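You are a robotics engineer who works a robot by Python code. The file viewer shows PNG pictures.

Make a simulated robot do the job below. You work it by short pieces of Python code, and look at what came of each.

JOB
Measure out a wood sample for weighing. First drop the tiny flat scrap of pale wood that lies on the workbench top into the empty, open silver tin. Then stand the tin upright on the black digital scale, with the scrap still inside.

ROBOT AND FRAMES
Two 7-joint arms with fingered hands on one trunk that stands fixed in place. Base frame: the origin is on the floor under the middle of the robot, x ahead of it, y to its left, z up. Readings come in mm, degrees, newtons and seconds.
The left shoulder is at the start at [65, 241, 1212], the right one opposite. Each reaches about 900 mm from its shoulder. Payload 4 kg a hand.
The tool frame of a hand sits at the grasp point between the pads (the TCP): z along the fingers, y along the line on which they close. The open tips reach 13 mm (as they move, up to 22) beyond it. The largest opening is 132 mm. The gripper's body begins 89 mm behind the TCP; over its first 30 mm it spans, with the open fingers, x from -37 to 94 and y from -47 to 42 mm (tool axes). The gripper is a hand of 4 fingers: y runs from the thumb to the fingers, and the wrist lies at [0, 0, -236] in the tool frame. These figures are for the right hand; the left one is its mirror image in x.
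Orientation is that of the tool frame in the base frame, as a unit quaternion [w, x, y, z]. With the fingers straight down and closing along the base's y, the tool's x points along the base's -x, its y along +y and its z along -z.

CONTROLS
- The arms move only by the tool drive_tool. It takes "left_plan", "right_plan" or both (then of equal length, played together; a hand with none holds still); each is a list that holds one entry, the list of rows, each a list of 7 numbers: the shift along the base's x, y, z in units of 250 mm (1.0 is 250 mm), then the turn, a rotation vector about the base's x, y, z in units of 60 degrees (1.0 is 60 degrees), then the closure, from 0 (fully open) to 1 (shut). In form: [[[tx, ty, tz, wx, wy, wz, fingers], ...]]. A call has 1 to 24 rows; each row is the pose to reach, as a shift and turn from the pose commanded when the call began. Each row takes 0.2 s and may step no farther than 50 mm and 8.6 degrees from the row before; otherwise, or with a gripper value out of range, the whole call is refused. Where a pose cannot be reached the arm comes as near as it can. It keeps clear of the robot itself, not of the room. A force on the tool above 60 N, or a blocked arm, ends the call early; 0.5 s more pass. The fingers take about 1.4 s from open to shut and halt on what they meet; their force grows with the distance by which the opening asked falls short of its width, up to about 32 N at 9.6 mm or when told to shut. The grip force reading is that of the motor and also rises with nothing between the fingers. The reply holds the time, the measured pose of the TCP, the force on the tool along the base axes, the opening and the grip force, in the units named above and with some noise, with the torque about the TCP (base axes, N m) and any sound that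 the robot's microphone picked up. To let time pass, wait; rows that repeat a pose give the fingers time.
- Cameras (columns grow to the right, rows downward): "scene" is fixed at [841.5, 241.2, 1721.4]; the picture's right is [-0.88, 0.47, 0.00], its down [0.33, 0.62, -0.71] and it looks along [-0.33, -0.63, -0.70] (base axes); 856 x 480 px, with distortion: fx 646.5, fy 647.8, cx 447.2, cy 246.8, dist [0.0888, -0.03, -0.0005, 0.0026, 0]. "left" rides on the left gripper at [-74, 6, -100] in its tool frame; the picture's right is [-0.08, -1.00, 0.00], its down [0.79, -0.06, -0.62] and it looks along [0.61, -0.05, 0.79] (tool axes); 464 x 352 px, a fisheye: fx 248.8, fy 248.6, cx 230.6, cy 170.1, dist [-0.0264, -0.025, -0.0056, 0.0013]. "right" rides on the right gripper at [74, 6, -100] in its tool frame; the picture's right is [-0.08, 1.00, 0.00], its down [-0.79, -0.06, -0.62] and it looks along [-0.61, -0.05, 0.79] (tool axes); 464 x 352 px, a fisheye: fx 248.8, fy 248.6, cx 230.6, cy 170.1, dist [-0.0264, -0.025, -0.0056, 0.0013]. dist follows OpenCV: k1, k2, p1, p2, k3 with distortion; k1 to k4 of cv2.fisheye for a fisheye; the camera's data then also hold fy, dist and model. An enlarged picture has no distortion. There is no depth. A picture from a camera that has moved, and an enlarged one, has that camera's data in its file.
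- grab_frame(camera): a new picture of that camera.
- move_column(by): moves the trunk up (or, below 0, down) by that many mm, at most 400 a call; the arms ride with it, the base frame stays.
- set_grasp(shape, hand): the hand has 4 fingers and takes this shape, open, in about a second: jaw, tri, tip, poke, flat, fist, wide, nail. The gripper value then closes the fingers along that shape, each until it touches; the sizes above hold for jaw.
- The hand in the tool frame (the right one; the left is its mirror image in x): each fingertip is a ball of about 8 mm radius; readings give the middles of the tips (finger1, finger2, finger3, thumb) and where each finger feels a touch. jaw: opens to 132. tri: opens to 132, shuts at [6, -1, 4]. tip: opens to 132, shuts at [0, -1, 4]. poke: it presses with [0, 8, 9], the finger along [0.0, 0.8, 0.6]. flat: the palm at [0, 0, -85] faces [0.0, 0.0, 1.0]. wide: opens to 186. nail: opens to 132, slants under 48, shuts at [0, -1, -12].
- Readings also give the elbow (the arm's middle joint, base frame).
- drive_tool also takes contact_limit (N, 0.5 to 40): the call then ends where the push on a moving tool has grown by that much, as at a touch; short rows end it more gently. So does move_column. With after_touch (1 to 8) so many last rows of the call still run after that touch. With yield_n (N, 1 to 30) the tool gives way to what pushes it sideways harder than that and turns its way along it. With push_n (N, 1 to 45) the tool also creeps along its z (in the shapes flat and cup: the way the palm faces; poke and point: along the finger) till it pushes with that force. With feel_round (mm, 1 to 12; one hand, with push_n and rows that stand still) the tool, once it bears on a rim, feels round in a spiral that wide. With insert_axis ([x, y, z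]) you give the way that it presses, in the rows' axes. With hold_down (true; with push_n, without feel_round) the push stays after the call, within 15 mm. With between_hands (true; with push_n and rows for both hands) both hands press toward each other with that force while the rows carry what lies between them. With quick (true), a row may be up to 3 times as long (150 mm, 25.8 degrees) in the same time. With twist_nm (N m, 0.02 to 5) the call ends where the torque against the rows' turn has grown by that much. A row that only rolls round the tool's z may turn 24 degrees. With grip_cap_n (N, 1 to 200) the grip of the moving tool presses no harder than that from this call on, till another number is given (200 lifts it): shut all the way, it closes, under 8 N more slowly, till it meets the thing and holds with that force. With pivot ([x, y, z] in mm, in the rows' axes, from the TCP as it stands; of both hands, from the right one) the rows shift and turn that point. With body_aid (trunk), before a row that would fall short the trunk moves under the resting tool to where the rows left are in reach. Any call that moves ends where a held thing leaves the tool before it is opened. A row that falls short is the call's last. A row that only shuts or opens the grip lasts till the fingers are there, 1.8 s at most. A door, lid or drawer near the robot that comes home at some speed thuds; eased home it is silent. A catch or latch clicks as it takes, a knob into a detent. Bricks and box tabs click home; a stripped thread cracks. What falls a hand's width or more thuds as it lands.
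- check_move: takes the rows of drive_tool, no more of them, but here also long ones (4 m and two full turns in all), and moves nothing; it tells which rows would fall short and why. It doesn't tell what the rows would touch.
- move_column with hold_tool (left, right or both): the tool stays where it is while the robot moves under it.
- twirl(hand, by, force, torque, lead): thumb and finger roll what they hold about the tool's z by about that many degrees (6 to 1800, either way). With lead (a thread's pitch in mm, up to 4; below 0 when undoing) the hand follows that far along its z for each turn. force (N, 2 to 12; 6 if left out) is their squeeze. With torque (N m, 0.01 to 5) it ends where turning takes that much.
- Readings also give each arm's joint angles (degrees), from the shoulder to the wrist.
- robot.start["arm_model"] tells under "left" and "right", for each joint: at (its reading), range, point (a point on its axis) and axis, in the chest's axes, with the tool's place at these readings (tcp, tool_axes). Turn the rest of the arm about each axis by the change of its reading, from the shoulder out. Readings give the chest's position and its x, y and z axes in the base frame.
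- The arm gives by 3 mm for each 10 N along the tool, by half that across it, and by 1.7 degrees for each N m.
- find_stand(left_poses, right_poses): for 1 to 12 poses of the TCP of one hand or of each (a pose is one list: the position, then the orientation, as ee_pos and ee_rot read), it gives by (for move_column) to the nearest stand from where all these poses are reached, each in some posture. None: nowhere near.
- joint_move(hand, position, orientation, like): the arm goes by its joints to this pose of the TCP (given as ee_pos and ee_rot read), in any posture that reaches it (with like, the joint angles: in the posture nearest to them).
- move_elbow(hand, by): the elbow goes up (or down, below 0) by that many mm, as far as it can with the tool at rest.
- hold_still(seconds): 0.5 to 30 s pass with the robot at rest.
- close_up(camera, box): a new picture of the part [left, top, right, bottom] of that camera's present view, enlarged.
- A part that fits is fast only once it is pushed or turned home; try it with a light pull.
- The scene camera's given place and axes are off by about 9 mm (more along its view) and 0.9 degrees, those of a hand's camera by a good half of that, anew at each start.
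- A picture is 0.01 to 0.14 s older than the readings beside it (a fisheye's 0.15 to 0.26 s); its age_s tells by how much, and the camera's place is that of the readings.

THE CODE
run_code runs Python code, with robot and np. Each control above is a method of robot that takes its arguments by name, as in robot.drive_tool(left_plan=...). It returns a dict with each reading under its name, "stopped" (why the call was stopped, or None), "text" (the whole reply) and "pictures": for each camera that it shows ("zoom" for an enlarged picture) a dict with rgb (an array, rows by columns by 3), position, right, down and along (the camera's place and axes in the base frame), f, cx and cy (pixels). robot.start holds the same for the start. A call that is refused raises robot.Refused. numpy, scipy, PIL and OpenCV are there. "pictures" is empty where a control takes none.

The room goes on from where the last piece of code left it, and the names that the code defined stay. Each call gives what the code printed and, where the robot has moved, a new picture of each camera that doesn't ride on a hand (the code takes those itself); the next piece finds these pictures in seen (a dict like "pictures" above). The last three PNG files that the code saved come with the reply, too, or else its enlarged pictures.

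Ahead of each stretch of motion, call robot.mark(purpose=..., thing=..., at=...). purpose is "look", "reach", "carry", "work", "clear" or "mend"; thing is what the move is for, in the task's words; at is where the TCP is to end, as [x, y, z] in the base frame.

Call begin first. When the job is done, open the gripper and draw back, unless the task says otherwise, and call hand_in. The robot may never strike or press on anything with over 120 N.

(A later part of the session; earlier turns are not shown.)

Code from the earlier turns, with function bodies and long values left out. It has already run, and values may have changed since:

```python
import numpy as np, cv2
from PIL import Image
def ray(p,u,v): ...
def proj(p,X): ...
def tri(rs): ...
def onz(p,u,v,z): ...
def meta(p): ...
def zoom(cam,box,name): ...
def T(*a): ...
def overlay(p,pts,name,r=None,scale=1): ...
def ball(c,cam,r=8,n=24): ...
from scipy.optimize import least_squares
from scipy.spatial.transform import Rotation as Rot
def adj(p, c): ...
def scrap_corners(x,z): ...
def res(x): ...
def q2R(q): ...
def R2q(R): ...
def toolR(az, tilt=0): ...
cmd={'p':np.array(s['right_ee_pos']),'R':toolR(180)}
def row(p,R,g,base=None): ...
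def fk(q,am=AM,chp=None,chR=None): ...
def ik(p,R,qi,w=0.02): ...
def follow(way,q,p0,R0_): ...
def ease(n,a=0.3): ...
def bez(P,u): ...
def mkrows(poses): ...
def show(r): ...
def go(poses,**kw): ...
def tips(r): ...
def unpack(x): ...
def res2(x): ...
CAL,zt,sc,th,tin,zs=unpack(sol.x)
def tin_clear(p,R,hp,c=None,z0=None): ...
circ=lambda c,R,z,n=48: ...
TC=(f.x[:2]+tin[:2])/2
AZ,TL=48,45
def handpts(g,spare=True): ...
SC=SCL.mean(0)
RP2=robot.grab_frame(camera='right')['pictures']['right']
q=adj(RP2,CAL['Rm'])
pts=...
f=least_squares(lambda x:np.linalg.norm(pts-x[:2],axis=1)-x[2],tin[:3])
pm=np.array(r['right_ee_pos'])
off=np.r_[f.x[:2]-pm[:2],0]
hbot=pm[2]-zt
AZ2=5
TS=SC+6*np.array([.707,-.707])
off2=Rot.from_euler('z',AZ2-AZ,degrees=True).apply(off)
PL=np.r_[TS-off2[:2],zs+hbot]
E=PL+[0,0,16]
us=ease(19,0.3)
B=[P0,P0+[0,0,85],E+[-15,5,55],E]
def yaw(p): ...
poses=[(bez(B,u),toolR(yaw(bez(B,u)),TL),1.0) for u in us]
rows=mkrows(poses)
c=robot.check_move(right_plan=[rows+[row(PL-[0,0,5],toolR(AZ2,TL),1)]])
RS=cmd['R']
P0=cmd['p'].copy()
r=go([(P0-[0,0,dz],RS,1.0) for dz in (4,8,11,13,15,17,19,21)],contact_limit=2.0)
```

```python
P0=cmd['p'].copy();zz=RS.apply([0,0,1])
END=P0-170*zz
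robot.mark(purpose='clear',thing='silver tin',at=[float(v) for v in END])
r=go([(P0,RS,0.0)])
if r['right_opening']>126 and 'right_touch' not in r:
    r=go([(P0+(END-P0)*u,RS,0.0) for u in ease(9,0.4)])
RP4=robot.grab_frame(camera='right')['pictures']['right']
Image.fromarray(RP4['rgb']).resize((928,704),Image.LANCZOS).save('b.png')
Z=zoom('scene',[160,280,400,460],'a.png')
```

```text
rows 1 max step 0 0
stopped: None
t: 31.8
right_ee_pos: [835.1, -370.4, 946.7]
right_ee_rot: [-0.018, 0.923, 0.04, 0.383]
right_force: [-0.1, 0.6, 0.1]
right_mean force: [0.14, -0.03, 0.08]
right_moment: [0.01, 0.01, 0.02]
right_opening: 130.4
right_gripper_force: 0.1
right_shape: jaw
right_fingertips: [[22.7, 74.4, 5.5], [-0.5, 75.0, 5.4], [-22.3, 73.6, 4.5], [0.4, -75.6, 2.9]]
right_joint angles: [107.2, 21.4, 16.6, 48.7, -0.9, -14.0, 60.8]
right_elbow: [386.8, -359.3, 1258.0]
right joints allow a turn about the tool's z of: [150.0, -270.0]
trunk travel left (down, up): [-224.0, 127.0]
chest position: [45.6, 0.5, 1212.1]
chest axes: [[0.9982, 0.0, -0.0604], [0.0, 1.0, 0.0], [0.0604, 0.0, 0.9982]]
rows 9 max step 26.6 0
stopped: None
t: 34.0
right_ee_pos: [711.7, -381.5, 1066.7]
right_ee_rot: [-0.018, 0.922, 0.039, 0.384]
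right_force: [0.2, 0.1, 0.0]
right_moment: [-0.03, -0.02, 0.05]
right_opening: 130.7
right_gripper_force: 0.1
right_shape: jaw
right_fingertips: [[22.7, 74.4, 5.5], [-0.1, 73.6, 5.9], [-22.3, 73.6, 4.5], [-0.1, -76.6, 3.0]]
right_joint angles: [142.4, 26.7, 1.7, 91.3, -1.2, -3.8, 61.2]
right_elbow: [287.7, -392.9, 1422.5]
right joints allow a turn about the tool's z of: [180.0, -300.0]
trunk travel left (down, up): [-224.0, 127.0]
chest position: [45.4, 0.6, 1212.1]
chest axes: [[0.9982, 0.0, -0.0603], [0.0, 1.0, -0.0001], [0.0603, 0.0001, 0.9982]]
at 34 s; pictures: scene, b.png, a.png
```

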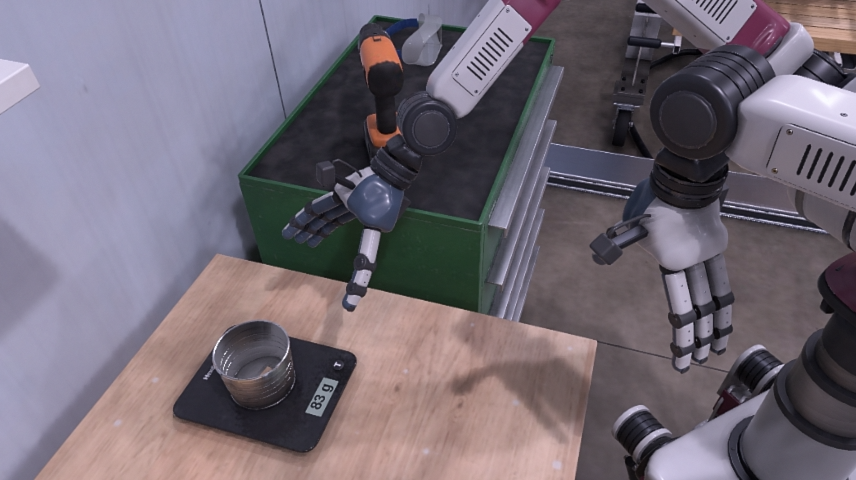

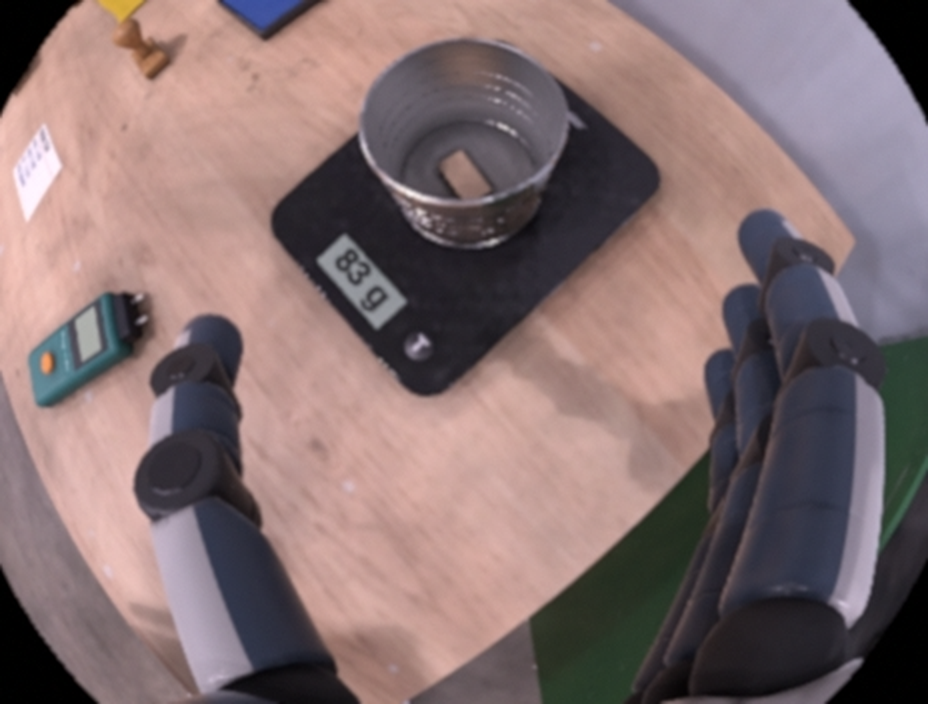

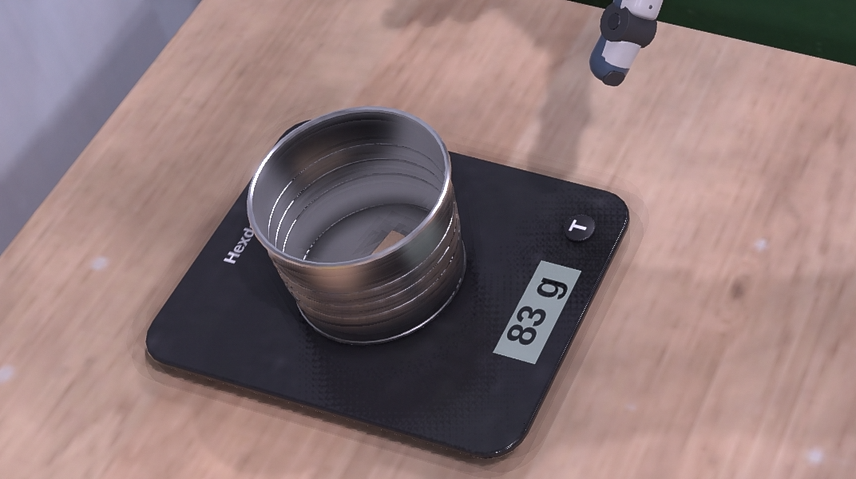

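Request:
hand_in()

```text
Handed in.
```

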